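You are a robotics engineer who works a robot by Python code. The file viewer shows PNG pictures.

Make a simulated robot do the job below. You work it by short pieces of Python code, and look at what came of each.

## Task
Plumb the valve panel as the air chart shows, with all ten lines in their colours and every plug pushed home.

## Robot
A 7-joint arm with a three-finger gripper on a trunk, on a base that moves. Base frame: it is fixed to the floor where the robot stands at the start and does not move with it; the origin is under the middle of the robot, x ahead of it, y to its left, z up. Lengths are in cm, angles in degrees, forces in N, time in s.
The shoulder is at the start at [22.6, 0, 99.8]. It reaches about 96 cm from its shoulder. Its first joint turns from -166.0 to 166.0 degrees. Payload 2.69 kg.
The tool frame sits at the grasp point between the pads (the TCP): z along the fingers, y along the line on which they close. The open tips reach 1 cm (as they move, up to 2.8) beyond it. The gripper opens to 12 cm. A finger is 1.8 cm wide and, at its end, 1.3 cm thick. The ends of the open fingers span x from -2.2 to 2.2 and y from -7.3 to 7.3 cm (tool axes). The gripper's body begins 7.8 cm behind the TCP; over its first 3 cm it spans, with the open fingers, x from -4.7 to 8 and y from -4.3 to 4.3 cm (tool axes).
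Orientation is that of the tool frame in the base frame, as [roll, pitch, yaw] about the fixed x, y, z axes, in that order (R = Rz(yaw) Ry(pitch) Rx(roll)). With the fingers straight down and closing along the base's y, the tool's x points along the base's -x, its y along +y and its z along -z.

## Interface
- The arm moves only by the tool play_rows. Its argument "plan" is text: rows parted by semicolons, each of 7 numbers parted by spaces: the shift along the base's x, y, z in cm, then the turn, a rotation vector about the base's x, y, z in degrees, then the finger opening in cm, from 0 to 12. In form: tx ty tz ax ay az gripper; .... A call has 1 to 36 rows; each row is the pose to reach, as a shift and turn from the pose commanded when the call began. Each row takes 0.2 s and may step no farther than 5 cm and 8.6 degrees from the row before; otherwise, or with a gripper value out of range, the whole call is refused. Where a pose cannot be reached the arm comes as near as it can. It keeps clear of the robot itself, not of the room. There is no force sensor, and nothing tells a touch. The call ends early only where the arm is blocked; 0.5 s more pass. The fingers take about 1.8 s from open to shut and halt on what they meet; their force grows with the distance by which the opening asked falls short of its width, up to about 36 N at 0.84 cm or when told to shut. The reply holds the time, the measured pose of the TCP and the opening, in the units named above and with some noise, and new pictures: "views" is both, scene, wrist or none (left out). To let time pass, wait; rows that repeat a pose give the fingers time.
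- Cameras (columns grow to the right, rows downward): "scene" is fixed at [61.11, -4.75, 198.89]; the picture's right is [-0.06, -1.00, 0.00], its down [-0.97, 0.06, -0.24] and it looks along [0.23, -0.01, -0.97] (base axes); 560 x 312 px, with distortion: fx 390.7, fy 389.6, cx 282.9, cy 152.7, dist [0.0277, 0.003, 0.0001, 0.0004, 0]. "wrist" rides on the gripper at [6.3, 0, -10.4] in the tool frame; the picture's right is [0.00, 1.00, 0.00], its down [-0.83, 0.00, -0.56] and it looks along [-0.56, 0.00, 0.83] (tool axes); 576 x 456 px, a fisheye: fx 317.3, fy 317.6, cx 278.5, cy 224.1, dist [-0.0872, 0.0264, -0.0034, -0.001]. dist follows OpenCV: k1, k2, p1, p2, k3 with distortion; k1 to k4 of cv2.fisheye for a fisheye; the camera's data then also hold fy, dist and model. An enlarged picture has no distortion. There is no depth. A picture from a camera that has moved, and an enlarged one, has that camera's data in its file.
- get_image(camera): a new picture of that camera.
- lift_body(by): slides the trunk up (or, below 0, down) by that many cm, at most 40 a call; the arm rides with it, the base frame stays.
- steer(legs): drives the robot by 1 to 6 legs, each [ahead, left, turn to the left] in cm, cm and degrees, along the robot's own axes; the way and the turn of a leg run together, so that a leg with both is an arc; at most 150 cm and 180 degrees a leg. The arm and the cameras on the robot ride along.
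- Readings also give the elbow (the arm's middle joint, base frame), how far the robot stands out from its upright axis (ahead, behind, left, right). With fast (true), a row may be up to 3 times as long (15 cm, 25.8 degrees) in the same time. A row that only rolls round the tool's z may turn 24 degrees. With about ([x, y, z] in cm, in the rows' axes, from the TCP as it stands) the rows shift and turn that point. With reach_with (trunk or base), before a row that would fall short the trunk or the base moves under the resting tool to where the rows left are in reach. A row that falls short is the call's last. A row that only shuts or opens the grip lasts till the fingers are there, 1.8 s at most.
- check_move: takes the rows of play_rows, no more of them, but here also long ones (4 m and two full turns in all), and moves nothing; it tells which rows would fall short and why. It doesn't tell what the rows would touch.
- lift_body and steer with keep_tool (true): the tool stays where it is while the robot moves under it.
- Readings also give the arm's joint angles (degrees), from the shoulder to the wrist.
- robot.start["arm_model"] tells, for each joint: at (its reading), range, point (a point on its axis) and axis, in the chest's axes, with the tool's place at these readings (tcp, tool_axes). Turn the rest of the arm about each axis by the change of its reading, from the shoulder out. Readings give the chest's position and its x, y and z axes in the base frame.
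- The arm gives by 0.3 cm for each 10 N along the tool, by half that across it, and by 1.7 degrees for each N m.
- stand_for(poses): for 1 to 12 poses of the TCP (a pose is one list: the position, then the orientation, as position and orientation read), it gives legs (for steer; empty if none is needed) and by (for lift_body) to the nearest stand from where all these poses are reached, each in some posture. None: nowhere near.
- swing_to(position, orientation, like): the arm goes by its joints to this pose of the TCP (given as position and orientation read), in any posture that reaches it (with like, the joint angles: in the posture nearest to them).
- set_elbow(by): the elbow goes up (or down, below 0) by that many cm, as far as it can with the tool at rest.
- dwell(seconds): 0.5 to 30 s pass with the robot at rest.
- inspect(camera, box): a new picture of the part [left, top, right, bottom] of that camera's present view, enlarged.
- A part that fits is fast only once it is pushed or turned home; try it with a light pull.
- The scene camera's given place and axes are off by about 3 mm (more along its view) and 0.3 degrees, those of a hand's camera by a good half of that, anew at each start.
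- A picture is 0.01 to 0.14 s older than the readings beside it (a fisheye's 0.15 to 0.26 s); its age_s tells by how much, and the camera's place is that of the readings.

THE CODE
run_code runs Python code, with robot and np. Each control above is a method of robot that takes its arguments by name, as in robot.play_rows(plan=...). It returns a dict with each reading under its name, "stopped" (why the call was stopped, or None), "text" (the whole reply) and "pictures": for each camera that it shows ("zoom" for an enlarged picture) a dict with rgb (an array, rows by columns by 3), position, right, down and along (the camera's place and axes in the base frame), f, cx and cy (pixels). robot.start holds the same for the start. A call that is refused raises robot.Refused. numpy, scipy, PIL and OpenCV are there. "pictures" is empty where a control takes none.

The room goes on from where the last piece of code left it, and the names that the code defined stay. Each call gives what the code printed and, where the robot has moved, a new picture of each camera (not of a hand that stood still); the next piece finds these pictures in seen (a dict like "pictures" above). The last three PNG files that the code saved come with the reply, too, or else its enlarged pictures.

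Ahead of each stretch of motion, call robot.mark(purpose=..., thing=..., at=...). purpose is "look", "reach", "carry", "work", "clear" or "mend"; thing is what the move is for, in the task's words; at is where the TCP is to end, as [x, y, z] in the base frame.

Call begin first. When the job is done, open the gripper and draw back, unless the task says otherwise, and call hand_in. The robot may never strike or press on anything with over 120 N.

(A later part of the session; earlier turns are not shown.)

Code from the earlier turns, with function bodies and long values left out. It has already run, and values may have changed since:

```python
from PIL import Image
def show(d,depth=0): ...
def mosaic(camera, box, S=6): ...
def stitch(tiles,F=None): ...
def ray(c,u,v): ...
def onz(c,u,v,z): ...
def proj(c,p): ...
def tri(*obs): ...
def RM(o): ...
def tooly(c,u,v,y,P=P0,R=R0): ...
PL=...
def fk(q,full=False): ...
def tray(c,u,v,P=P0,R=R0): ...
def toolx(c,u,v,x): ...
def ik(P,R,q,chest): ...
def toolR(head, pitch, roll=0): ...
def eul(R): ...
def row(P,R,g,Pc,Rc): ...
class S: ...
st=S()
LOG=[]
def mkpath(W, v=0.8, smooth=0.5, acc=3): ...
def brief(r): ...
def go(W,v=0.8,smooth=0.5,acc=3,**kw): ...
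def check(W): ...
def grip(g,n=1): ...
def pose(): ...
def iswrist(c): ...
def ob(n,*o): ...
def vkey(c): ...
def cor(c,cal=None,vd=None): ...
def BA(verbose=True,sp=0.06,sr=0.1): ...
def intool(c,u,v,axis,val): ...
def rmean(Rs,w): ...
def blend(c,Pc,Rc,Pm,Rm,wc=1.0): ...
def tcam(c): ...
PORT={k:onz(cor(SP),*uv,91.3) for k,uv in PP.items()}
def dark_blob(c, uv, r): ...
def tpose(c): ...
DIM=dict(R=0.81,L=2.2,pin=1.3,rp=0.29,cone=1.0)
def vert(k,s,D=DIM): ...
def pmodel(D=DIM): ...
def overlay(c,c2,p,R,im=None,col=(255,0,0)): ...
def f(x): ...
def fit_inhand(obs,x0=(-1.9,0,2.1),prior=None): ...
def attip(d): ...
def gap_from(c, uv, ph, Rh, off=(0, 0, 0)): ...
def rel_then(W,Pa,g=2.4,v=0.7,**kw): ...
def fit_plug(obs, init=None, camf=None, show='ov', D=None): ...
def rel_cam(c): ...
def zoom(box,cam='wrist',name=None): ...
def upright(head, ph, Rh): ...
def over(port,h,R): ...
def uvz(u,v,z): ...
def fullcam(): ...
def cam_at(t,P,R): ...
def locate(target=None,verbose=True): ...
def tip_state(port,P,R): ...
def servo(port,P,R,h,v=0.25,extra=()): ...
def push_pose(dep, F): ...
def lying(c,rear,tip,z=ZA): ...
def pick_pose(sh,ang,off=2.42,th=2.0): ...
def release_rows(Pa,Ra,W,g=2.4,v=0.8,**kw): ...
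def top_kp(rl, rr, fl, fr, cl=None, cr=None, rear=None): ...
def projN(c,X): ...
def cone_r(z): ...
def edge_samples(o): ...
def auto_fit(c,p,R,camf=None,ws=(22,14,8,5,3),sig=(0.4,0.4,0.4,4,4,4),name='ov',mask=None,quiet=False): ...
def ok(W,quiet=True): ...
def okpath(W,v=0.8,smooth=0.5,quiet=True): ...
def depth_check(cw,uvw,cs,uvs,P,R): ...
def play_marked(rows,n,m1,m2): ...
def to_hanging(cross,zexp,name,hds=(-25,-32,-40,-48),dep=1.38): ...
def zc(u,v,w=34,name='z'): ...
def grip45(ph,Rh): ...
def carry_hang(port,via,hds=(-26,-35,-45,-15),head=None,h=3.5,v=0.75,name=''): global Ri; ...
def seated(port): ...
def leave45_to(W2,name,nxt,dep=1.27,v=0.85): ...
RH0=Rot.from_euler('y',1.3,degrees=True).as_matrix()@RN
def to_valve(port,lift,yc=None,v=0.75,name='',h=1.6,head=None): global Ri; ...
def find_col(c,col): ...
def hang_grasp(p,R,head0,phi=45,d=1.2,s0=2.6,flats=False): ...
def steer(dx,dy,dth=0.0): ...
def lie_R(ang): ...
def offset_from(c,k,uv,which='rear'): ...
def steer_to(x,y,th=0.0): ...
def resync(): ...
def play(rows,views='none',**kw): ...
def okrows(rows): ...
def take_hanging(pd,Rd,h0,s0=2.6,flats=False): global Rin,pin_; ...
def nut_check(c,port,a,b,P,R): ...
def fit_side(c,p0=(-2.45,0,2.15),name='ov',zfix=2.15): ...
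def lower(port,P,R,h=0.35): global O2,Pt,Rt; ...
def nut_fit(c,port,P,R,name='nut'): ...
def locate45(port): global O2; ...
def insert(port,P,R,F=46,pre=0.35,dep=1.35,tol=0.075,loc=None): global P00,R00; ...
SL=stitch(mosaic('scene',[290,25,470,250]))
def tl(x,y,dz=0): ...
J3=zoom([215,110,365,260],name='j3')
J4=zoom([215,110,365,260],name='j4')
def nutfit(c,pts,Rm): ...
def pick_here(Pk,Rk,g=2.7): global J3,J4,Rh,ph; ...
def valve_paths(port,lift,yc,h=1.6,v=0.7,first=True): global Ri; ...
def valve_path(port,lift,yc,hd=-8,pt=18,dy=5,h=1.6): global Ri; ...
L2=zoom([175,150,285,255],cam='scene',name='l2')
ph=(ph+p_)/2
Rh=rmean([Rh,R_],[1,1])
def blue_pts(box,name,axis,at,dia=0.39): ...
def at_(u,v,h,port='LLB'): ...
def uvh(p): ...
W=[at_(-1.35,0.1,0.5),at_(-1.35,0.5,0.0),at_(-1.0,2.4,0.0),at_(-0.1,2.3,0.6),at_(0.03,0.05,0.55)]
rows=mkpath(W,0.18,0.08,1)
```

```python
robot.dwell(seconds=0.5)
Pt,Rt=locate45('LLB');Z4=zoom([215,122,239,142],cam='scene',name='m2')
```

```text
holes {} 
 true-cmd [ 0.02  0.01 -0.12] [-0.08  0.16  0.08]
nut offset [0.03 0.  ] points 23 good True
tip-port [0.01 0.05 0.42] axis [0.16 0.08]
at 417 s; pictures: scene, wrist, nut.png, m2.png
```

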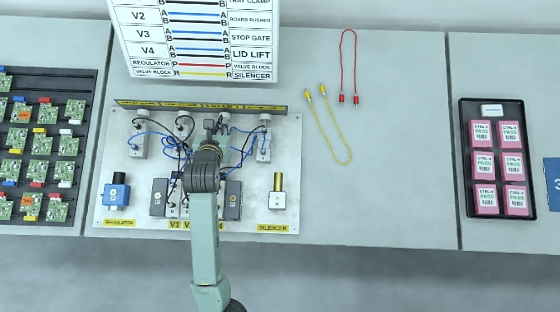

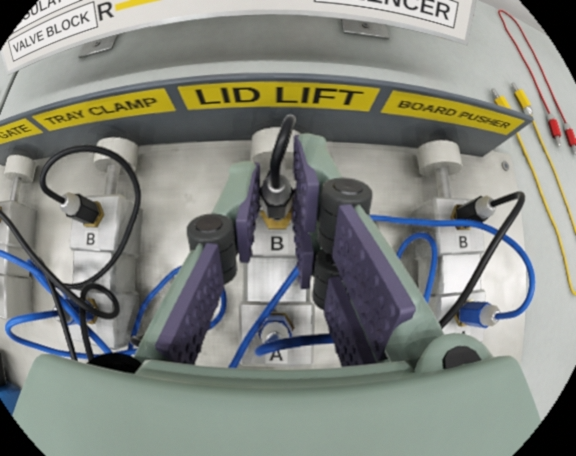

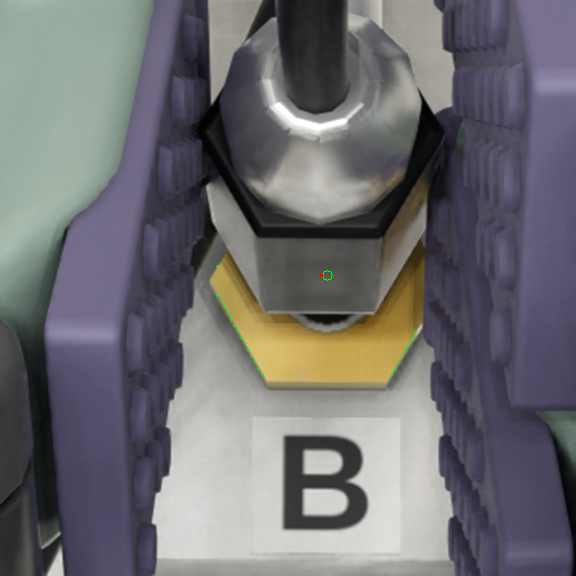

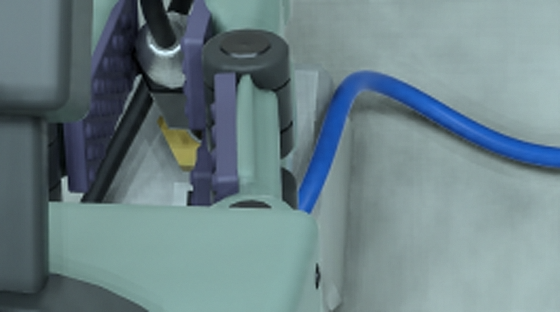

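```python
r=insert('LLB',Pt,Rt,loc=locate45,F=44);print(r)
seated('LLB');O2=zoom([237,175,307,255],name='o1');Z4=zoom([215,122,239,142],cam='scene',name='m2')
```

```text
t 418.2 P [92.88 10.19 95.64] dP [-0.14 -0.06  0.17] dR [-0.09 -0.2   0.27] gap 1.61 q [-68  81  62  76 104  70   3] elbow [43. 10. 98.] stop None
depth by readings 0.39
t 419.3 P [92.87 10.12 95.04] dP [-0.42 -0.11  1.13] dR [-0.   -0.63  0.21] gap 1.61 q [-68  81  62  76 105  69   3] elbow [43. 10. 98.] stop None
True
holes {} 
 true-cmd [-0.29 -0.    0.81] [ 0.02 -0.44  0.14]
tip-port [ 0.04 -0.02 -1.41] axis [ 0.31 -0.11]
shoulder in tool if seated [-1.69  0.01  3.06] fit [-1.71  0.02  3.15]
at 419 s; pictures: scene, wrist, o1.png, m2.png
```

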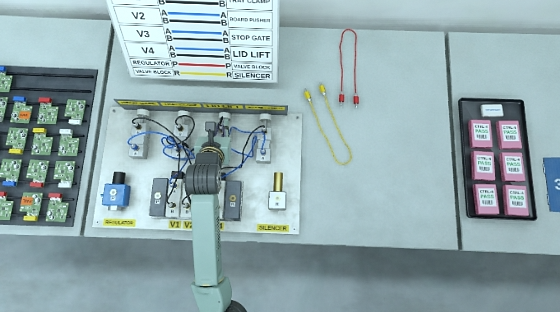

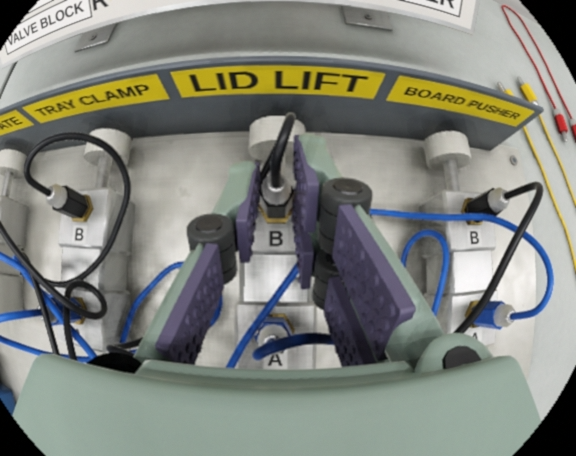

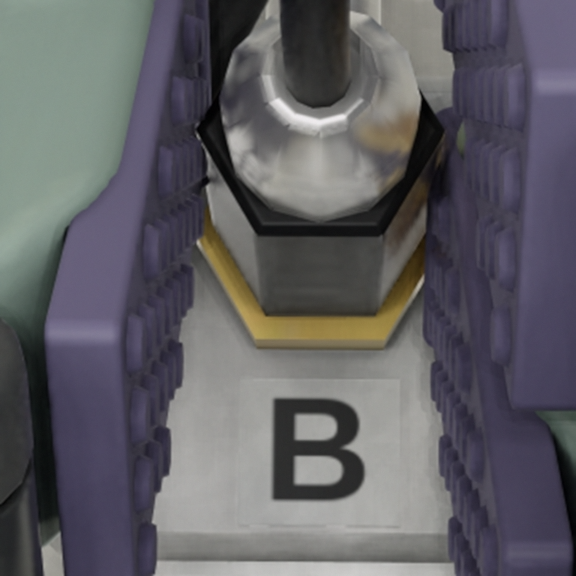

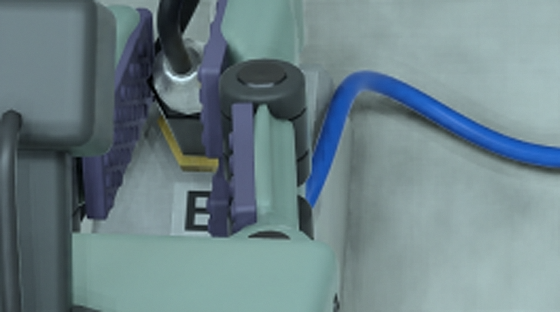

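```python
Y1=zoom([270,60,380,175],cam='scene',name='m1')
Y2=zoom([295,76,335,108],cam='scene',name='m2')
Fw=fullcam();Image.fromarray(Fw['rgb']).resize((1152,912),Image.BICUBIC).save('fw.png')
print(PL)
for k in PL:
    if k[0] in 'ry': print(k,lying(SL,*PL[k]))
```

```text
{'b1a': ((174, 1141), (172, 1235)), 'b1b': ((263, 1141), (261, 1236)), 'k1a': ((217, 897), (213, 989)), 'k1b': ((288, 895), (287, 987)), 'k2a': ((368, 1127), (386, 1220)), 'k2b': ((459, 1107), (469, 1202)), 'b2a': ((530, 824), (524, 733)), 'b2b': ((615, 823), (609, 733)), 'b3a': ((693, 1121), (687, 1215)), 'b3b': ((781, 1133), (776, 1228)), 'k3a': ((890, 1190), (902, 1286)), 'k3b': ((944, 1186), (945, 1283)), 'k4a': ((582, 453), (518, 511)), 'k4b': ((642, 510), (577, 569)), 'ra': ((311, 397), (307, 483)), 'rb': ((394, 406), (397, 493)), 'ya': ((208, 420), (180, 341)), 'yb': ((121, 458), (91, 377)), 'b4a': ((197, 111), (116, 90)), 'b4b': ((174, 183), (93, 158))}
ra (array([102.13, -25.56,  86.88]), np.float64(172.00491861417876), np.float64(4.6640861765848385))
rb (array([101.35, -29.97,  86.88]), np.float64(175.8815162334369), np.float64(4.695096260223452))
ya (array([107.54, -19.89,  86.88]), np.float64(13.633813131723269), np.float64(4.5235912354649646))
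yb (array([105.8 , -15.22,  86.88]), np.float64(14.926013578022104), np.float64(4.635155481448024))
at 419 s; pictures: m1.png, m2.png, fw.png
```

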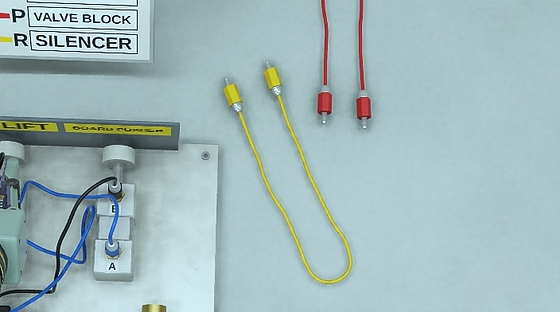

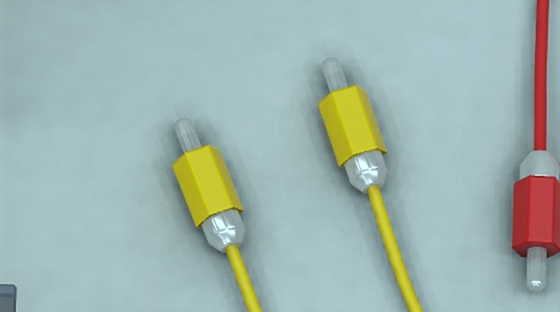

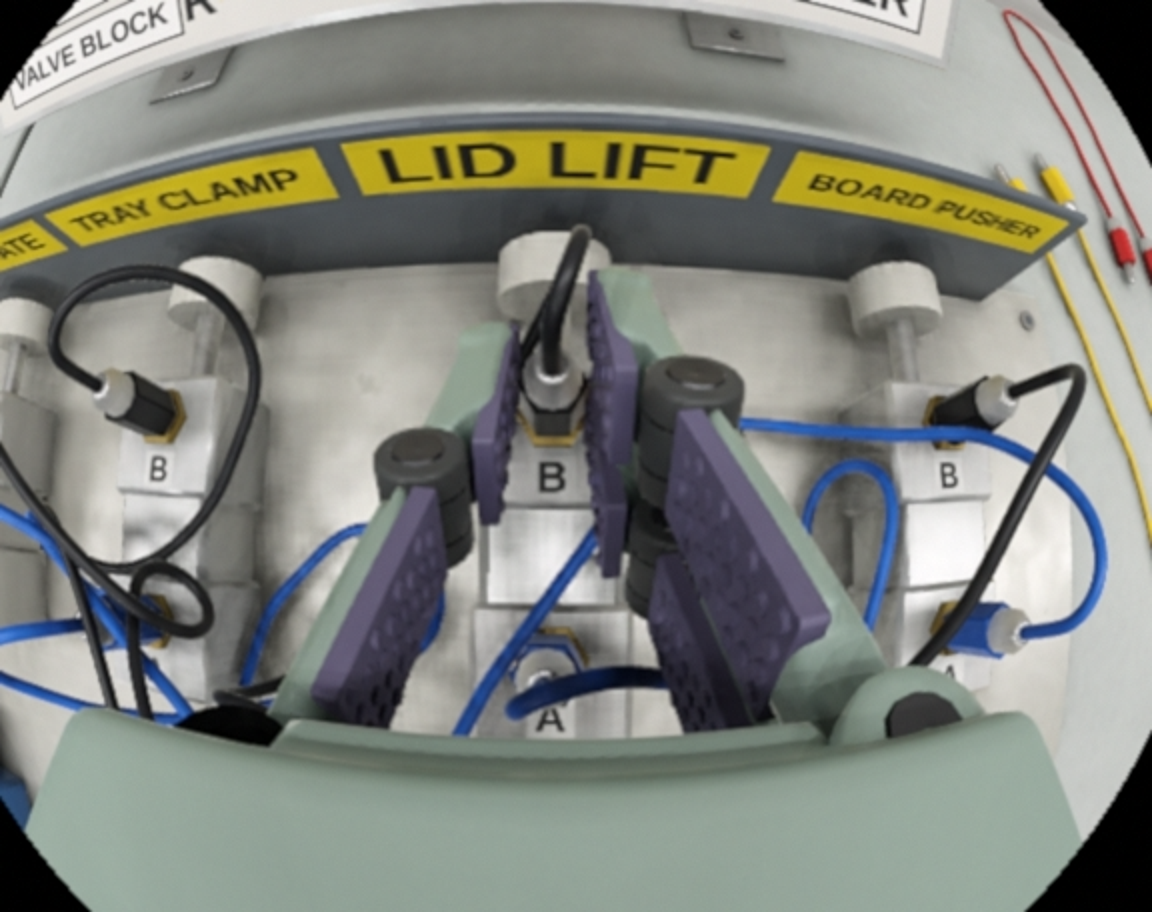

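```python
cw=cor(Fw,None,{})
print('strip corner',tri((cw,543,109),(cor(Y1),180,122)));print('chart corner',tri((cw,474,31),(cor(Y1),153,62)))
YB=lying(Y2,(230,247),(182,119));YA=lying(Y2,(373,190),(330,58));print(YB,YA)
Pk,Rk=pick_pose(YB[0],YB[1],off=2.38);print(Pk)
base0=np.array([3.58,-21.88])
Pa,Ra,_=push_pose(1.27,0)
for bx,by in((13,-29),(15,-29)):
  sh_=np.r_[np.array([bx,by])-base0,0]
  for sg in(1,-1):
    tot=(YB[1]-180)%360 if sg>0 else (YB[1]-180)%360-360
    W=[(Pa-6*Ra[:,2],Ra,2.7),(Pa-9*Ra[:,2]+[0,-1,4],Ra,2.7),([89,3,110],toolR(tot*0.15,70),2.7),([91,-3,110],toolR(tot*0.45,88),2.7),([93,-7,109],toolR(tot*0.75,91),2.7),(Pk+[0,0,18]-sh_,Rk,2.7),(Pk-sh_,Rk,2.7)]
    print(bx,by,tot,end=' ');okpath(W,0.85,quiet=False)
```

```text
strip corner (array([99.08, -9.06, 94.38]), [0.13, 0.13])
chart corner (array([106.7 ,  -6.62,  93.06]), [0.03, 0.03])
(array([105.83, -15.2 ,  86.88]), np.float64(15.151126252990434), np.float64(4.505928717564609)) (array([107.54, -19.97,  86.88]), np.float64(12.213932491063927), np.float64(4.609182346213827))
[103.46 -15.84  88.9 ]
13 -29 195.15112625299042 would fall short: row 9, 10, 11, 12, 13, 14, 15, 16, 17 (row 9: the arm is stretched; short by 0.6 cm and 5.0 degrees; another posture of the arm reaches the last pose; with reach_with the robot looks for a place from which the rows are in reach)
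13 -29 -164.84887374700958 would fall short: row 14, 15, 16, 17, 18, 19, 20, 21, 22, 23, 24, 25, 26, 27, 28, 29 (row 14: the arm is stretched; short by 0.3 cm and 3.0 degrees; another posture of the arm reaches the last pose; with reach_with the robot looks for a place from which the rows are in reach)
15 -29 195.15112625299042 would fall short: row 9, 10, 11, 12, 13, 14, 15, 16 (row 9: the arm is stretched; short by 0.6 cm and 5.0 degrees; another posture of the arm reaches the last pose; with reach_with the robot looks for a place from which the rows are in reach)
15 -29 -164.84887374700958 would fall short: row 14, 15, 16, 17, 18, 19, 20, 21, 22, 23, 24, 25, 26, 27 (row 14: the arm is stretched; short by 0.3 cm and 3.0 degrees; another posture of the arm reaches the last pose; with reach_with the robot looks for a place from which the rows are in reach)
at 419 s; pictures: scene, wrist
```

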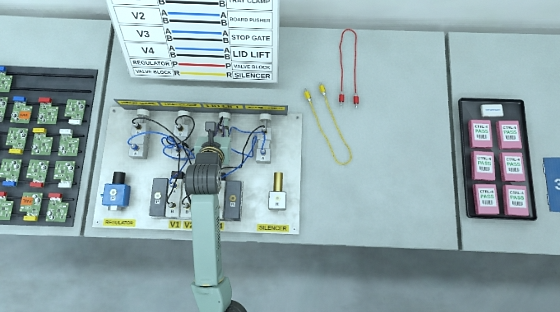

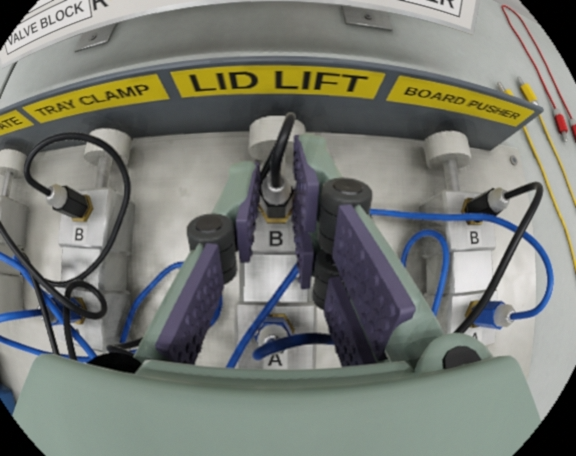

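```python
ph45,Rh45=ph.copy(),Rh.copy()
def over_h(port,h,R): return PORT[port]+[0,0,h]-R@(np.array([-2.47,0,2.15])+RH0@[0,0,-DIM['pin']])
def chk(W,v=0.85):
    rows=mkpath(W,v);k=int(np.ceil(len(rows)/34));rr=rows[k-1::k]+[rows[-1]]
    t=robot.check_move(plan=';'.join(row(*w,st.P,st.R) for w in rr))['text']
    if 'every row' in t: return 'OK'
    import re;i=int(re.search(r'\(row (\d+)',t).group(1));return str(np.round(rr[i-1][0]))+' '+t[:170]
W1=[(Pa-6*Ra[:,2],Ra,2.7),(Pa-9*Ra[:,2]+[0,-1,4],Ra,2.7)]
for bx,by in((16,-27),(15,-31)):
  sh_=np.r_[np.array([bx,by])-base0,0];print(bx,by,'hand after the drive',W1[-1][0]+sh_)
  for tot in(195.15,-164.85):
    W2=[([97,-4,107],toolR(tot*0.2,68),2.7),([98.5,-11,105],toolR(tot*0.55,86),2.7),([101.5,-16,101],toolR(tot*0.88,91),2.7),(Pk+[0,0,7],Rk,2.7),(Pk,Rk,2.7)]
    W=W1+[(np.array(p)-sh_,R,g) for p,R,g in W2]
    r=chk(W);print(' ',tot,r)
    if r!='OK': continue
    for hs in(-5.5,-20,-35):
        Rs=upright(hs,np.array([-2.47,0,2.15]),RH0)
        W3=[(Pk+[-0.5,-0.5,6],Rk,0),([96,-19,101],toolR(hs+(tot-hs)*0.7,88),0),([87,-18,104],toolR(hs+(tot-hs)*0.35,75),0),([78,-13,104],toolR(hs+(tot-hs)*0.05,45),0),(over_h('SIL',6,Rs)+[-0.5,-2,0],toolR(hs,12),0),(over_h('SIL',1.5,Rs),Rs,0)]
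        print('    ',hs,chk(W+[(np.array(p)-sh_,R,g) for p,R,g in W3]))
```

```text
16 -27 hand after the drive [ 99.06   4.75 105.35]
  195.15 [ 89. -11. 101.] would fall short: row 15 (row 15: joint 2, 7 at its end (1 is at the shoulder); short by 0.8 cm and 6.0 degrees; another posture of the arm reaches the last pose; with re
  -164.85 OK
     -5.5 [ 62.  -4. 102.] would fall short: row 28, 29, 30, 31 (row 28: the arm would meet the robot's body; short by 1.0 cm and 4.0 degrees; the last pose is in reach with the trunk moved by -15.
     -20 OK
     -35 OK
15 -31 hand after the drive [ 98.06   0.75 105.35]
  195.15 OK
     -5.5 [ 60.   3. 101.] would fall short: row 23 (row 23: the arm would meet the robot's body; short by 3.1 cm and 11.0 degrees; another posture of the arm reaches the last pose; with reach_with
     -20 [60.  4. 99.] would fall short: row 24 (row 24: the arm would meet the robot's body; short by 1.0 cm and 3.0 degrees; another posture of the arm reaches the last pose; with reach_with 
     -35 [ 90.  -7. 101.] would fall short: row 10 (row 10: joint 2, 7 at its end (1 is at the shoulder); short by 0.3 cm and 3.0 degrees; another posture of the arm reaches the last pose; with re
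  -164.85 OK
     -5.5 OK
     -20 OK
     -35 OK
at 419 s; pictures: scene, wrist
```

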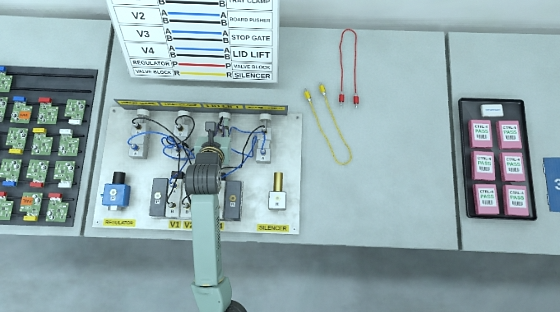

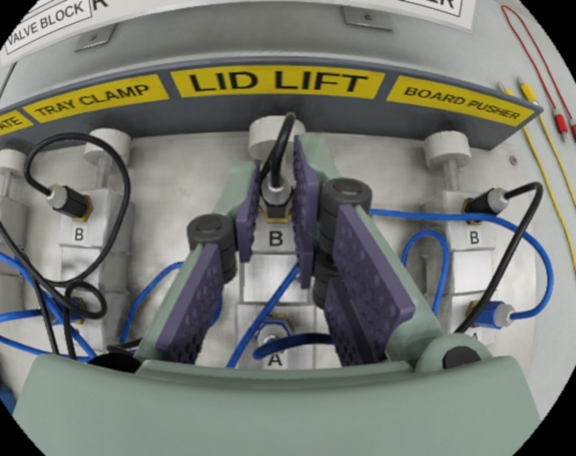

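```python
tw=tcam(Fw)
c1=cam_at(tw,np.array([57.8,7.09,64.67]),toolR(-28,45));c2=cam_at(tw,np.array([62.3,4.6,62.5]),toolR(-28,45))
print('post foot',onz(c1,482,322,0),onz(c2,497,340,0),'bench legs',onz(c1,447,163,0),onz(c1,120,292,0))
B=[]
for M in LOG:
    T=fk(np.array(M[6]));b=tuple(np.round((M[3]-T[:3,3])[:2]-[12.7,0]))
    if not B or np.hypot(b[0]-B[-1][0],b[1]-B[-1][1])>3: B.append(b)
print([(float(a),float(b)) for a,b in B])
```

```text
post foot [ 14.63 -38.18   0.  ] [ 10.99 -42.48   0.  ] bench legs [ 61.41 -52.09   0.  ] [71.74 47.31  0.  ]
[(-0.0, 0.0), (28.0, -21.0), (0.0, -10.0), (15.0, -23.0), (4.0, -22.0)]
at 419 s; pictures: none, as the robot has not moved
```

```python
robot.mark(purpose='clear',thing='black line V4 B - LID LIFT B',at=[float(x) for x in W1[-1][0]])
play(release_rows(Pa,Ra,W1,v=0.85))
robot.mark(purpose='reach',thing='yellow line, first plug',at=[float(x) for x in Pk])
steer_to(15,-31);resync()
tot=-164.85
W2=[([97,-4,107],toolR(tot*0.2,68),2.7),([98.5,-11,105],toolR(tot*0.55,86),2.7),([101.5,-16,101],toolR(tot*0.88,91),2.7),(Pk+[0,0,7.5],Rk,2.7)]
print(chk(W2+[(Pk,Rk,2.7)]))
Y2=zoom([295,76,335,108],cam='scene',name='m2');M1=zoom([165,105,305,250],cam='scene',name='m1')
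```

```text
t 422.1 P [ 86.55   9.89 105.19] dP [-0.09  0.02 -0.16] dR [0.05 0.42 0.24] gap 2.63 q [-74  87  56  84  99  79  -2] elbow [ 40.  12. 103.] stop None
base [  4.01 -21.82  -0.6 ] -> [ 14.74 -30.76  -0.4 ] stopped None
t 423.8 P [ 97.77   0.95 105.25] dP [ 0.52 -0.27 -0.1 ] dR [0.03 0.23 0.44] gap 2.63 q [-74  87  56  83  99  79  -2] elbow [ 51.   3. 102.] stop None
resync [ 0.43 -0.29 -0.05]
OK
at 424 s; pictures: scene, wrist, m2.png, m1.png
```

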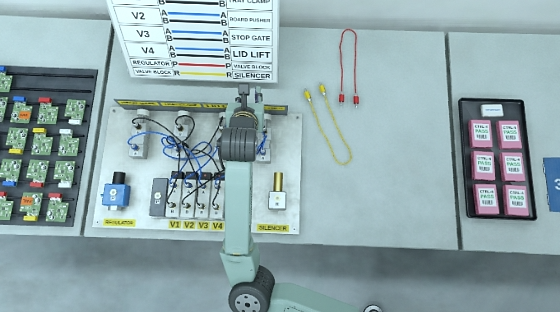

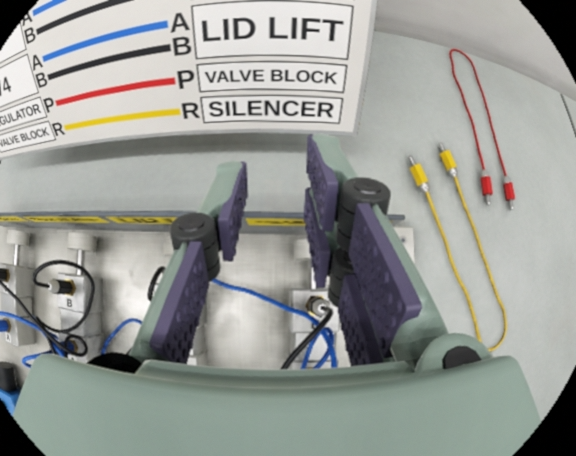

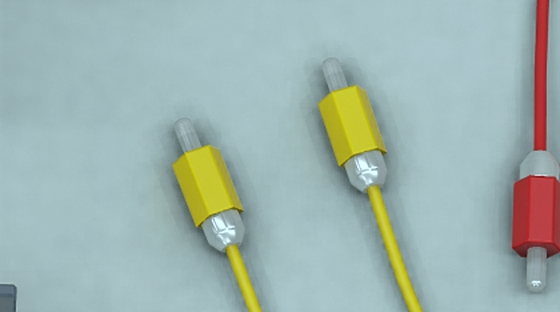

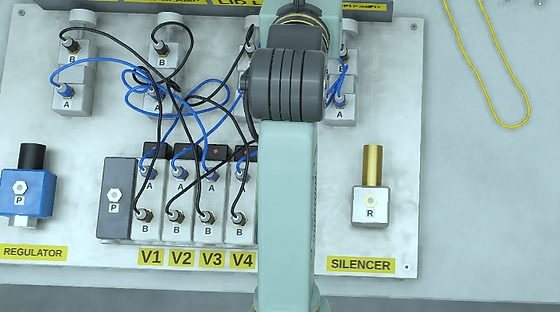

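```python
def pick_via(W,Pk,Rk,g=2.7,v=0.8):
    global J3,J4,ph,Rh
    rows=mkpath(W+[(Pk+[0,0,7],Rk,g),(Pk+[0,0,3],Rk,g),(Pk,Rk,g)],v,0.35,4)
    play(rows)
    J3=zoom([215,110,365,260],name='j3');p_,R_=fit_side(J3,(-2.55,0,2.35),name=None)
    if abs(p_[0]+2.47)<0.16 and abs(p_[1])<0.4:
        grip(0.0);J4=zoom([215,110,365,260],name='j4');ph,Rh=fit_side(J4,name='ov');return True
    return False
print(pick_via(W2[:-1],Pk,Rk))
```

```text
t 430.3 P [103.49 -15.87  88.91] dP [ 0.03 -0.03  0.01] dR [ 0.05 -0.19  0.05] gap 2.63 q [-40  95  80  53  93  99 151] elbow [ 67. -11. 106.] stop None
fit [-2.28  0.07  1.93] axis [57.18 -0.94 -3.53] n 105 inl 103 med 0.40
side fit [-2.44  0.07  2.16] [57.27 -0.94 -1.76]
t 431.3 P [103.45 -15.82  88.79] dP [-0.01  0.02 -0.11] dR [ 0.15 -0.17  0.05] gap 1.62 q [-40  95  80  54  93  99 151] elbow [ 67. -11. 106.] stop None
fit [-2.58 -0.03  2.14] axis [57.27  1.35  1.29] n 104 inl 102 med 0.36
side fit [-2.56 -0.03  2.13] [57.28  1.35 -0.07]
True
at 431 s; pictures: scene, wrist, j3.png, j4.png, ov.png
```

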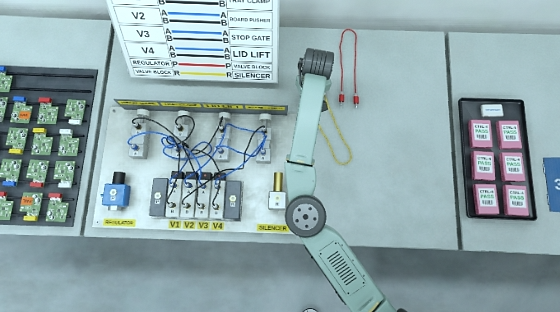

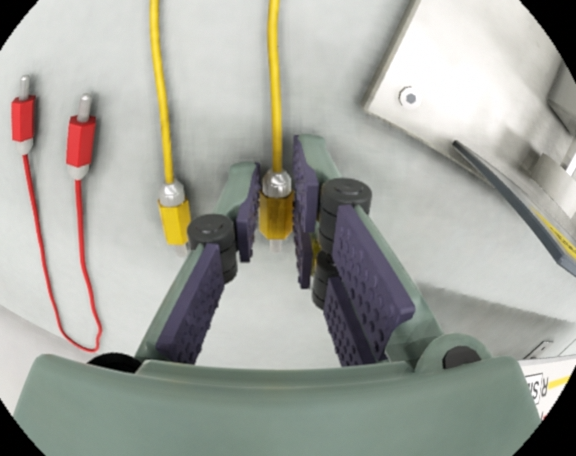

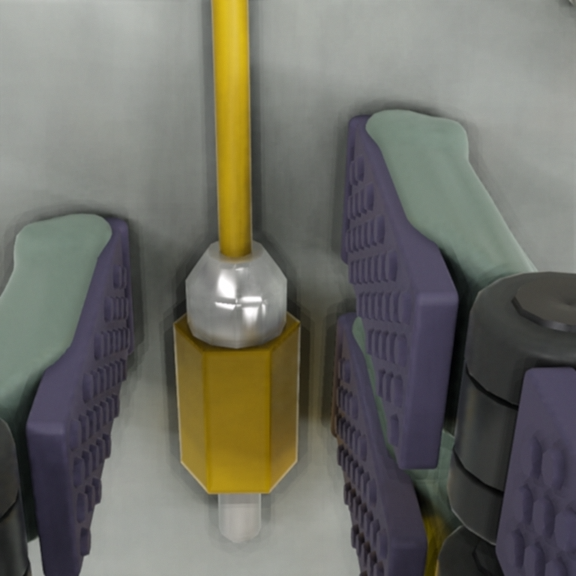

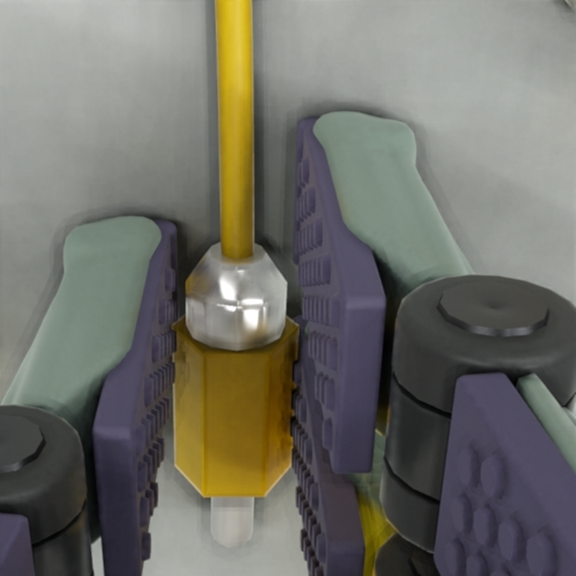

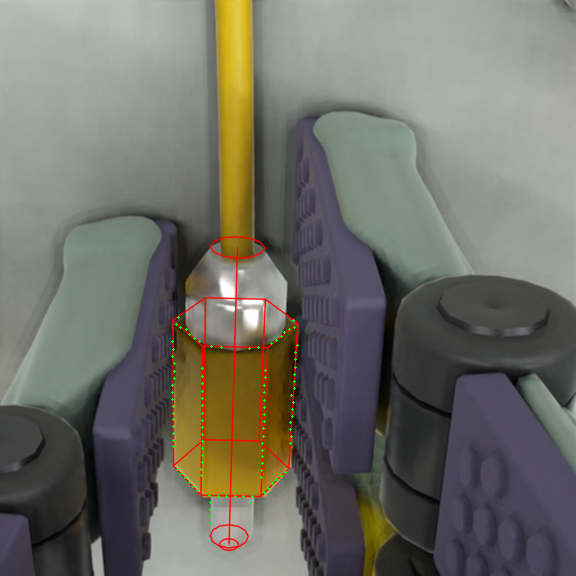

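```python
hs=-10
Ri=upright(hs,ph,Rh)
W3=[(st.P+[-0.5,-0.5,6],st.R,0),([96,-19,101],toolR(hs+(tot-hs)*0.7,88),0),([87,-18,104],toolR(hs+(tot-hs)*0.35,75),0),([78,-13,104],toolR(hs+(tot-hs)*0.05,45),0),(over('SIL',6,Ri)+[-0.5,-2,0],toolR(hs,12),0),(over('SIL',1.6,Ri),Ri,0)]
r=chk(W3,0.75);print(r)
if r=='OK':
    robot.mark(purpose='carry',thing='yellow line, plug to SILENCER R',at=[float(x) for x in over('SIL',0,Ri)])
    go(W3,v=0.75)
    L1=zoom([215,110,365,290],name='l1');ph,Rh=fit_side(L1,ph,name=None,zfix=2.16)
    Pt,Rt=locate('SIL');tip_state('SIL',Pt,Rt);M1=zoom([190,60,400,260],cam='scene',name='m1')
```

```text
OK
t 439.3 P [71.36 -4.12 96.69] dP [ 0.06 -0.04 -0.15] dR [-0.1  0.2 -0.2] gap 1.62 q [-118   18   50  136   92   73   28] elbow [ 34. -18.  69.] stop None
fit [-2.24 -0.02  1.75] axis [57.21  0.09 -3.15] n 103 inl 103 med 0.39
side fit [-2.52 -0.02  2.17] [57.28  0.09 -1.63]
holes {'R': 0.0, 'SIL': 0.0} 
 true-cmd [ 0.05 -0.07  0.01] [-0.06  0.11 -0.06]
tip-port [ 0.11 -0.13  1.65] axis [-1.21  1.56]
at 439 s; pictures: scene, wrist, l1.png, m1.png
```

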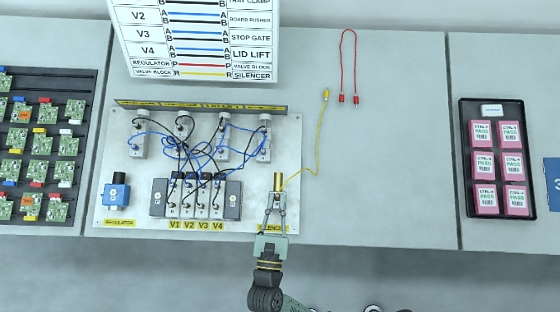

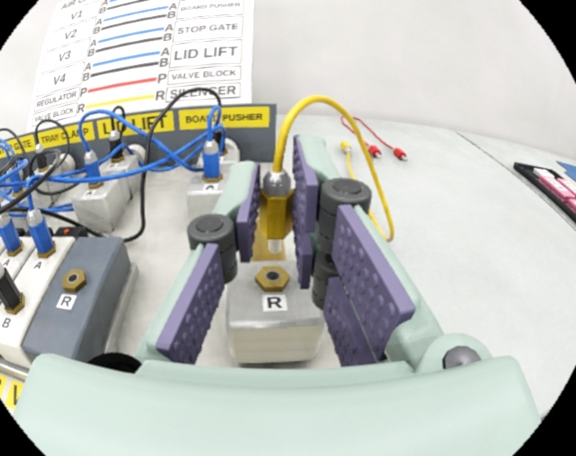

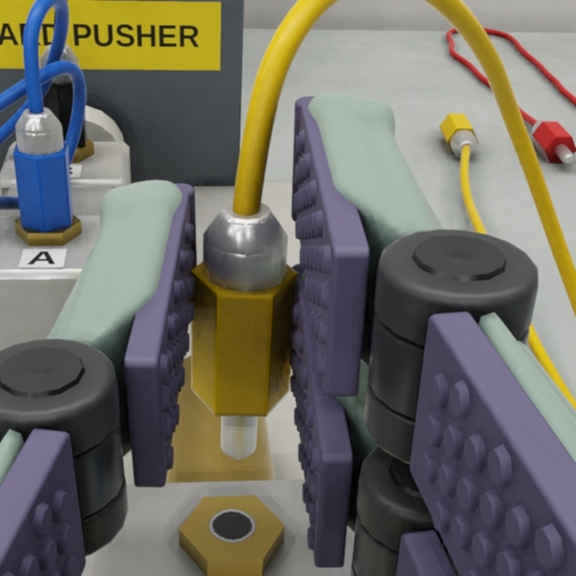

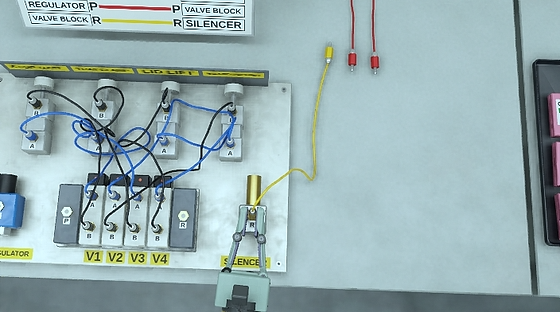

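```python
def loc_h(port):
    global ph,Rh,L2
    P,R=locate(port);L2=zoom([235,195,320,290],name='l2');tip_state(port,P,R);return P,R
r=insert('SIL',Pt,Rt,F=44,loc=loc_h);print(r)
seated('SIL');L3=zoom([235,195,320,290],name='l3')
```

```text
t 440.3 P [71.23 -4.2  95.51] dP [-0.05 -0.14 -0.09] dR [-0.37  0.09 -0.01] gap 1.62 q [-118   17   50  136   93   74   30] elbow [ 34. -19.  68.] stop None
holes {'R': 0.02, 'SIL': 0.0} 
 true-cmd [ 0.05 -0.16 -0.01] [-0.34  0.03  0.  ]
tip-port [ 0.01 -0.1   0.34] axis [-0.07  0.28]
t 440.9 P [71.29 -4.05 95.43] dP [ 0.02 -0.1  -0.18] dR [-0.35  0.19  0.09] gap 1.62 q [-118   17   50  136   93   74   30] elbow [ 34. -19.  69.] stop None
holes {'R': 0.02, 'SIL': 0.0} 
 true-cmd [ 0.06 -0.14 -0.05] [-0.32  0.09  0.12]
tip-port [0.   0.02 0.3 ] axis [-0.02  0.26]
t 441.8 P [71.33 -4.11 94.53] dP [ 0.06 -0.14 -0.06] dR [-0.41 -0.5  -0.21] gap 1.62 q [-119   15   50  136   93   75   33] elbow [ 35. -20.  68.] stop None
depth by readings 0.67
t 442.9 P [71.26 -4.18 94.  ] dP [-0.02 -0.2   0.7 ] dR [-0.54 -1.66 -0.11] gap 1.62 q [-119   14   51  136   94   76   34] elbow [ 35. -20.  68.] stop None
True
holes {'R': 0.01} 
 true-cmd [ 0.09 -0.09  0.64] [-0.32 -1.13 -0.08]
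tip-port [ 0.03  0.05 -1.33] axis [0.32 0.  ]
shoulder in tool if seated [-2.52  0.04  2.15] fit [-2.52 -0.02  2.17]
at 443 s; pictures: scene, wrist, l2.png, l3.png
```

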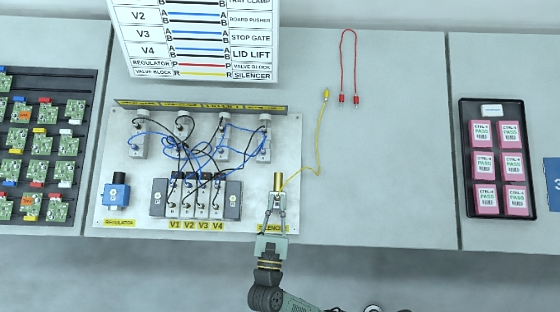

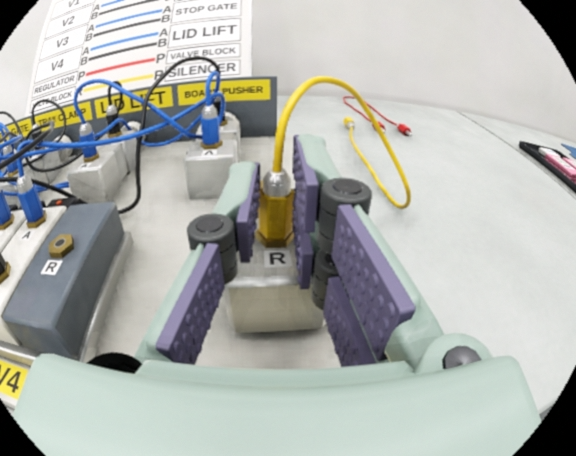

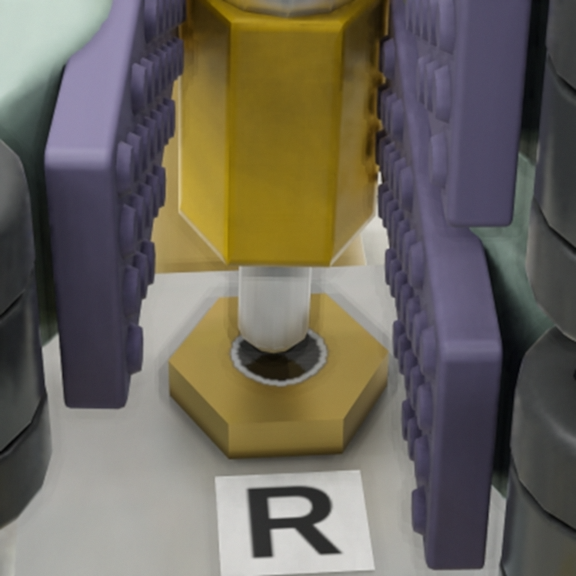

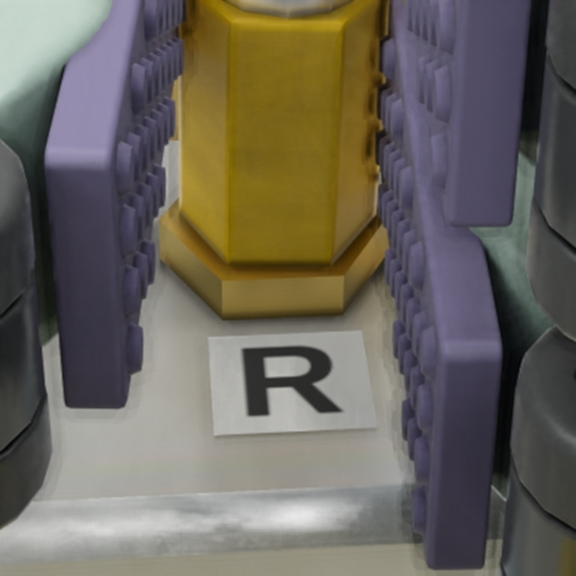

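```python
Y2=zoom([308,82,366,112],cam='scene',name='m2');M1=zoom([230,80,380,230],cam='scene',name='m1')
```

```text
at 443 s; pictures: m2.png, m1.png
```

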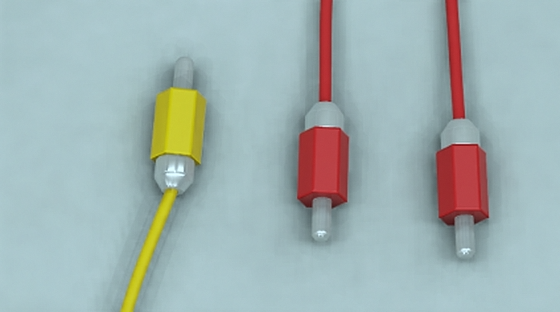

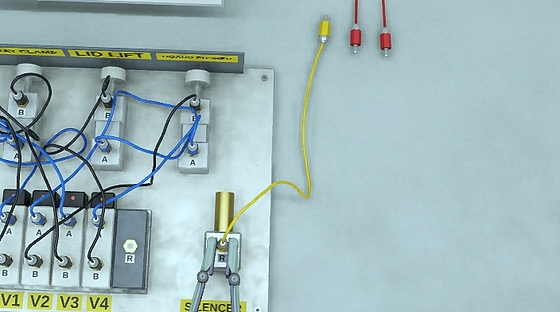

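```python
YA=lying(Y2,(172,192),(184,57));RA=lying(Y2,(325,102),(321,241));RB=lying(Y2,(459,119),(466,260));print(YA,RA,RB)
Pa,Ra,_=push_pose(1.35,0);back=Pa-3*Ra[:,2]+[0,0,1.0]
def plan_y(ang,tot):
    Pk,Rk=pick_pose(YA[0],ang,off=2.36)
    hs=-10
    W=[(back,Ra,3.0),([68,-5,103],toolR(hs,18),2.7),([76,-11,108],toolR(hs+(tot-hs)*0.08,48),2.7),([87,-16,107],toolR(hs+(tot-hs)*0.4,78),2.7),([98,-20,102],toolR(hs+(tot-hs)*0.8,89),2.7)]
    return W,Pk,Rk
for da in (0,5,10):
    ang=YA[1]+da
    for tot in(ang-180,ang+180):
        W,Pk,Rk=plan_y(ang,tot);print(da,round(tot),chk(W+[(Pk+[0,0,7],Rk,2.7),(Pk,Rk,2.7)]))
```

```text
(array([105.82, -21.42,  86.88]), np.float64(-9.745902623352578), np.float64(4.573693980061124)) (array([102.12, -25.58,  86.88]), np.float64(172.9569681405447), np.float64(4.662183571939649)) (array([101.25, -29.96,  86.88]), np.float64(176.70165189813022), np.float64(4.709633456527039))
0 -190 OK
0 170 [103. -21.  95.] would fall short: row 17, 18, 19 (row 17: joint 2, 7 at its end (1 is at the shoulder); short by 0.9 cm and 3.0 degrees; another posture of the arm reaches the last pose;
5 -185 OK
5 175 [102. -21.  97.] would fall short: row 17, 18, 19, 20 (row 17: joint 2, 7 at its end (1 is at the shoulder); short by 1.4 cm and 8.0 degrees; another posture of the arm reaches the last p
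10 -180 OK
10 180 [102. -21.  98.] would fall short: row 17, 18, 19, 20 (row 17: joint 2, 7 at its end (1 is at the shoulder); short by 1.1 cm and 6.0 degrees; another posture of the arm reaches the last p
at 443 s; pictures: scene, wrist
```

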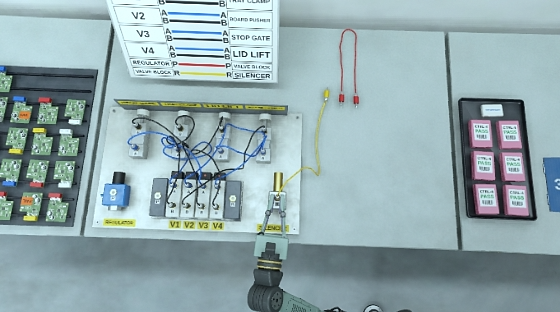

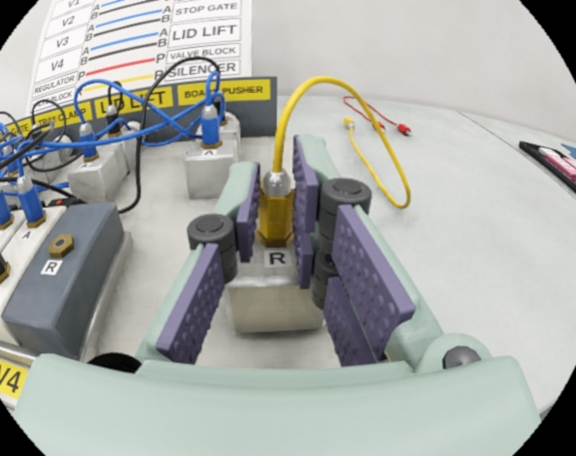

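```python
ang=YA[1]+1.0;tot=ang-180
W,Pk,Rk=plan_y(ang,tot);W[1]=([67.5,-5,104],W[1][1],2.7);W[2]=([76,-11,109],W[2][1],2.7)
rows=release_rows(Pa,Ra,W+[(Pk+[0,0,7],Rk,2.7),(Pk+[0,0,3],Rk,2.7),(Pk,Rk,2.7)],v=0.8,smooth=0.35,acc=4)
k=int(np.ceil(len(rows)/34))
if ok(rows[k-1::k]+[rows[-1]],False):
    play_marked(rows,4,dict(purpose='clear',thing='yellow line, plug in the silencer',at=[float(x) for x in back]),dict(purpose='reach',thing='yellow line, second plug',at=[float(x) for x in Pk]))
    J3=zoom([215,110,365,260],name='j3');p_,R_=fit_side(J3,(-2.55,0,2.35),name=None)
    if abs(p_[0]+2.45)<0.16 and abs(p_[1])<0.4:
        grip(0.0);J4=zoom([215,110,365,260],name='j4');ph,Rh=fit_side(J4,name='ov')
```

```text
every row is in reach
t 444.0 P [71.39 -3.94 93.94] dP [ 0.12  0.03 -0.02] dR [-0.16  0.39 -0.02] gap 2.42 q [-119   14   50  135   94   76   34] elbow [ 35. -20.  68.] stop None
t 448.5 P [ 87.65 -16.17 106.56] dP [ 0.04  0.05 -0.16] dR [0.26 0.43 0.08] gap 2.68 q [-63 107  68  79  66 109  59] elbow [ 56.  -2. 114.] stop None
t 452.6 P [103.55 -21.04  88.93] dP [0.14 0.01 0.03] dR [-0.11 -0.08  0.14] gap 2.68 q [-38  97  84  57  88  97 169] elbow [ 68. -12. 107.] stop None
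fit [-2.26 -0.02  2.11] axis [57.26  1.39 -1.58] n 109 inl 108 med 0.28
side fit [-2.29 -0.02  2.15] [57.27  1.39 -1.07]
t 453.6 P [103.5  -20.92  88.81] dP [ 0.09  0.13 -0.09] dR [ 0.18 -0.13  0.15] gap 1.63 q [-38  97  84  57  88  97 169] elbow [ 68. -12. 107.] stop None
fit [-2.51 -0.15  2.09] axis [57.07  5.17 -0.09] n 103 inl 98 med 0.39
side fit [-2.54 -0.15  2.14] [57.06  5.17 -0.55]
at 454 s; pictures: scene, wrist, j3.png, j4.png, ov.png
```

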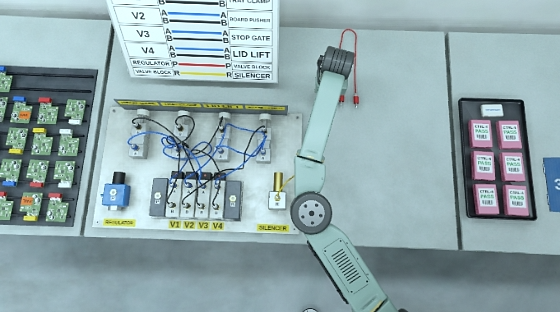

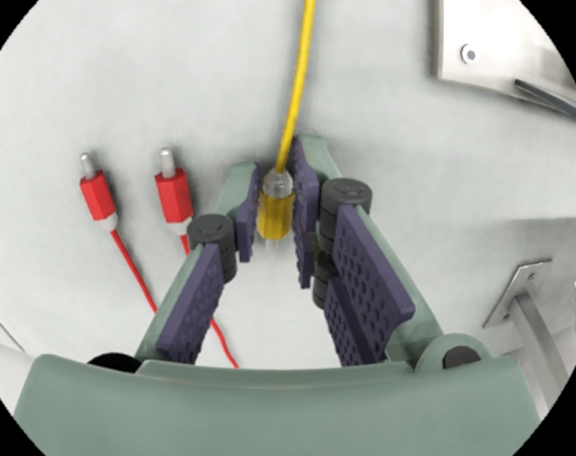

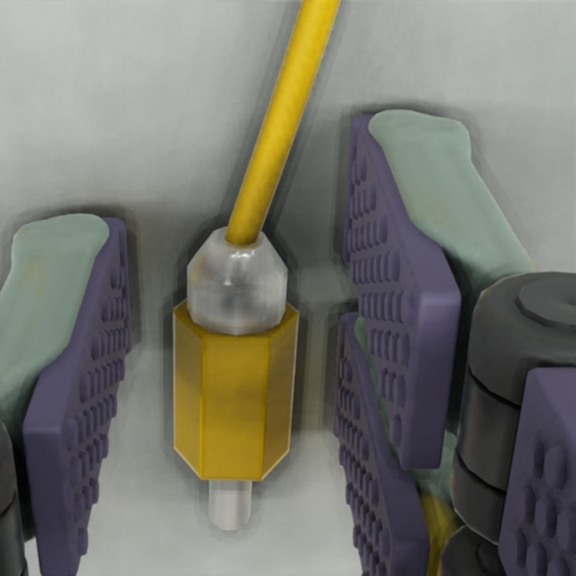

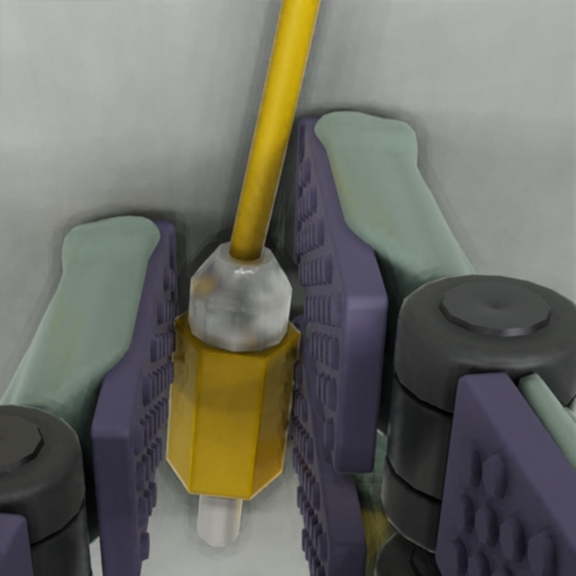

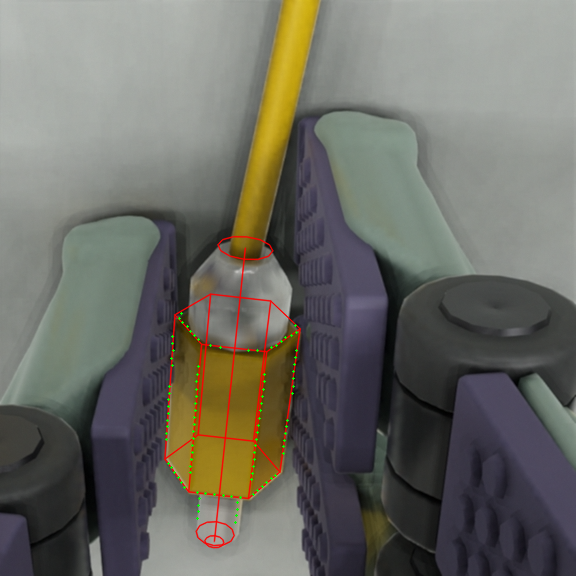

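```python
hs=5
ph=np.array([-2.55,-0.07,2.15]);Rh=rmean([Rh,RH0],[1,1]) if abs((RH0.T@Rh)[0,0])>0.95 else Rh
Ri=upright(hs,ph,Rh)
W3=[(st.P+[-0.5,-0.2,6],st.R,0),([96,-22,101],toolR(hs+(tot-hs)*0.72,88),0),([88,-19,106],toolR(hs+(tot-hs)*0.38,76),0),([80,-9,109],toolR(hs+(tot-hs)*0.08,45),0),(over('R',9,Ri)+[0,-3,0],toolR(hs,14),0),(over('R',1.8,Ri),Ri,0)]
r=chk(W3,0.75);print(r,Rh[:,2]*57.3)
if r=='OK':
    robot.mark(purpose='carry',thing='yellow line, plug to VALVE BLOCK R',at=[float(x) for x in over('R',0,Ri)])
    go(W3,v=0.75)
    L1=zoom([215,110,365,290],name='l1');ph,Rh=fit_side(L1,ph,name='ov',zfix=2.16)
    Pt,Rt=locate('R');tip_state('R',Pt,Rt);M1=zoom([190,110,380,260],cam='scene',name='m1')
```

```text
[ 77.  -4. 107.] would fall short: row 17, 18, 19, 20, 21 (row 17: joint 6, 7 at its end (1 is at the shoulder); short by 2.7 cm and 166.0 degrees; another posture of the arm reaches the  [57.23  2.58 -0.89]
at 454 s; pictures: scene, wrist
```

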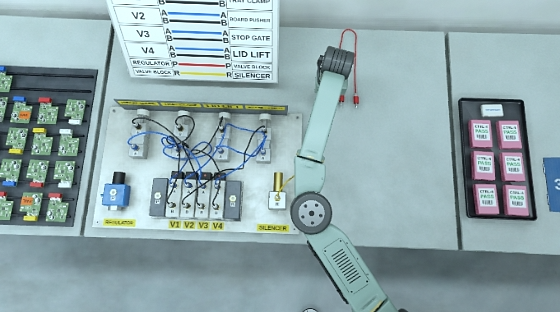

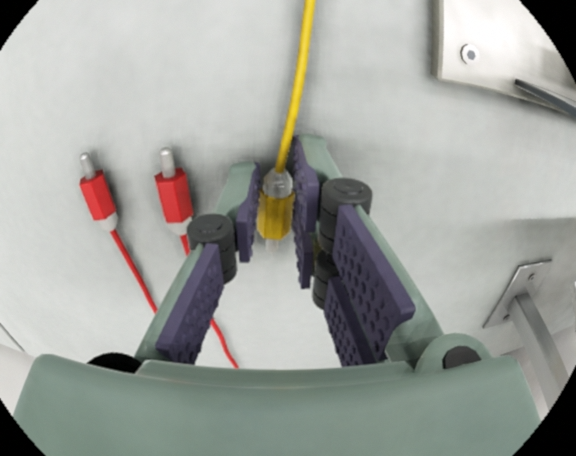

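```python
cands=[]
for hs in (3,-3):
  Ri=upright(hs,ph,Rh)
  for h3,p3,h4,p4,y4,x4 in((-70,74,-20,42,-10,78),(-70,72,-28,38,-9,77),(-80,70,-35,35,-8,78),(-65,75,-12,45,-12,77)):
    W3=[(st.P+[-0.5,-0.2,6],st.R,0),([96,-22,101],toolR(-135,88),0),([87,-19,106],toolR(h3,p3),0),([x4,y4,108],toolR(h4,p4),0),(over('R',9,Ri)+[0,-3,0],toolR((hs+h4)/2+4,14),0),(over('R',1.8,Ri),Ri,0)]
    r=chk(W3,0.75);print(hs,h3,p3,h4,p4,r)
    if r=='OK': cands.append((hs,W3))
```

```text
3 -70 74 -20 42 [ 72.   4. 104.] would fall short: row 18, 19, 20, 21 (row 18: joint 6, 7 at its end (1 is at the shoulder); short by 3.2 cm and 176.0 degrees; another posture of the arm reaches the last
3 -70 72 -28 38 [ 72.   5. 103.] would fall short: row 18, 19, 20, 21 (row 18: joint 6, 7 at its end (1 is at the shoulder); short by 3.0 cm and 181.0 degrees; another posture of the arm reaches the last
3 -80 70 -35 35 [ 72.   6. 100.] would fall short: row 18, 19, 20 (row 18: joint 6, 7 at its end (1 is at the shoulder); short by 2.5 cm and 186.0 degrees; another posture of the arm reaches the last pos
3 -65 75 -12 45 [ 75.  -6. 107.] would fall short: row 17, 18, 19, 20, 21 (row 17: joint 6, 7 at its end (1 is at the shoulder); short by 2.9 cm and 161.0 degrees; another posture of the arm reaches the 
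-3 -70 74 -20 42 [ 73.   4. 104.] would fall short: row 18, 19, 20, 21 (row 18: joint 6, 7 at its end (1 is at the shoulder); short by 3.4 cm and 177.0 degrees; another posture of the arm reaches the last
-3 -70 72 -28 38 [ 72.   6. 101.] would fall short: row 18, 19, 20 (row 18: joint 6, 7 at its end (1 is at the shoulder); short by 3.1 cm and 184.0 degrees; another posture of the arm reaches the last pos
-3 -80 70 -35 35 [72.  7. 99.] would fall short: row 18, 19, 20 (row 18: joint 6, 7 at its end (1 is at the shoulder); short by 2.6 cm and 189.0 degrees; another posture of the arm reaches the last pos
-3 -65 75 -12 45 [ 73.   0. 105.] would fall short: row 18, 19, 20, 21 (row 18: joint 6, 7 at its end (1 is at the shoulder); short by 3.5 cm and 167.0 degrees; another posture of the arm reaches the last
at 454 s; pictures: scene, wrist
```

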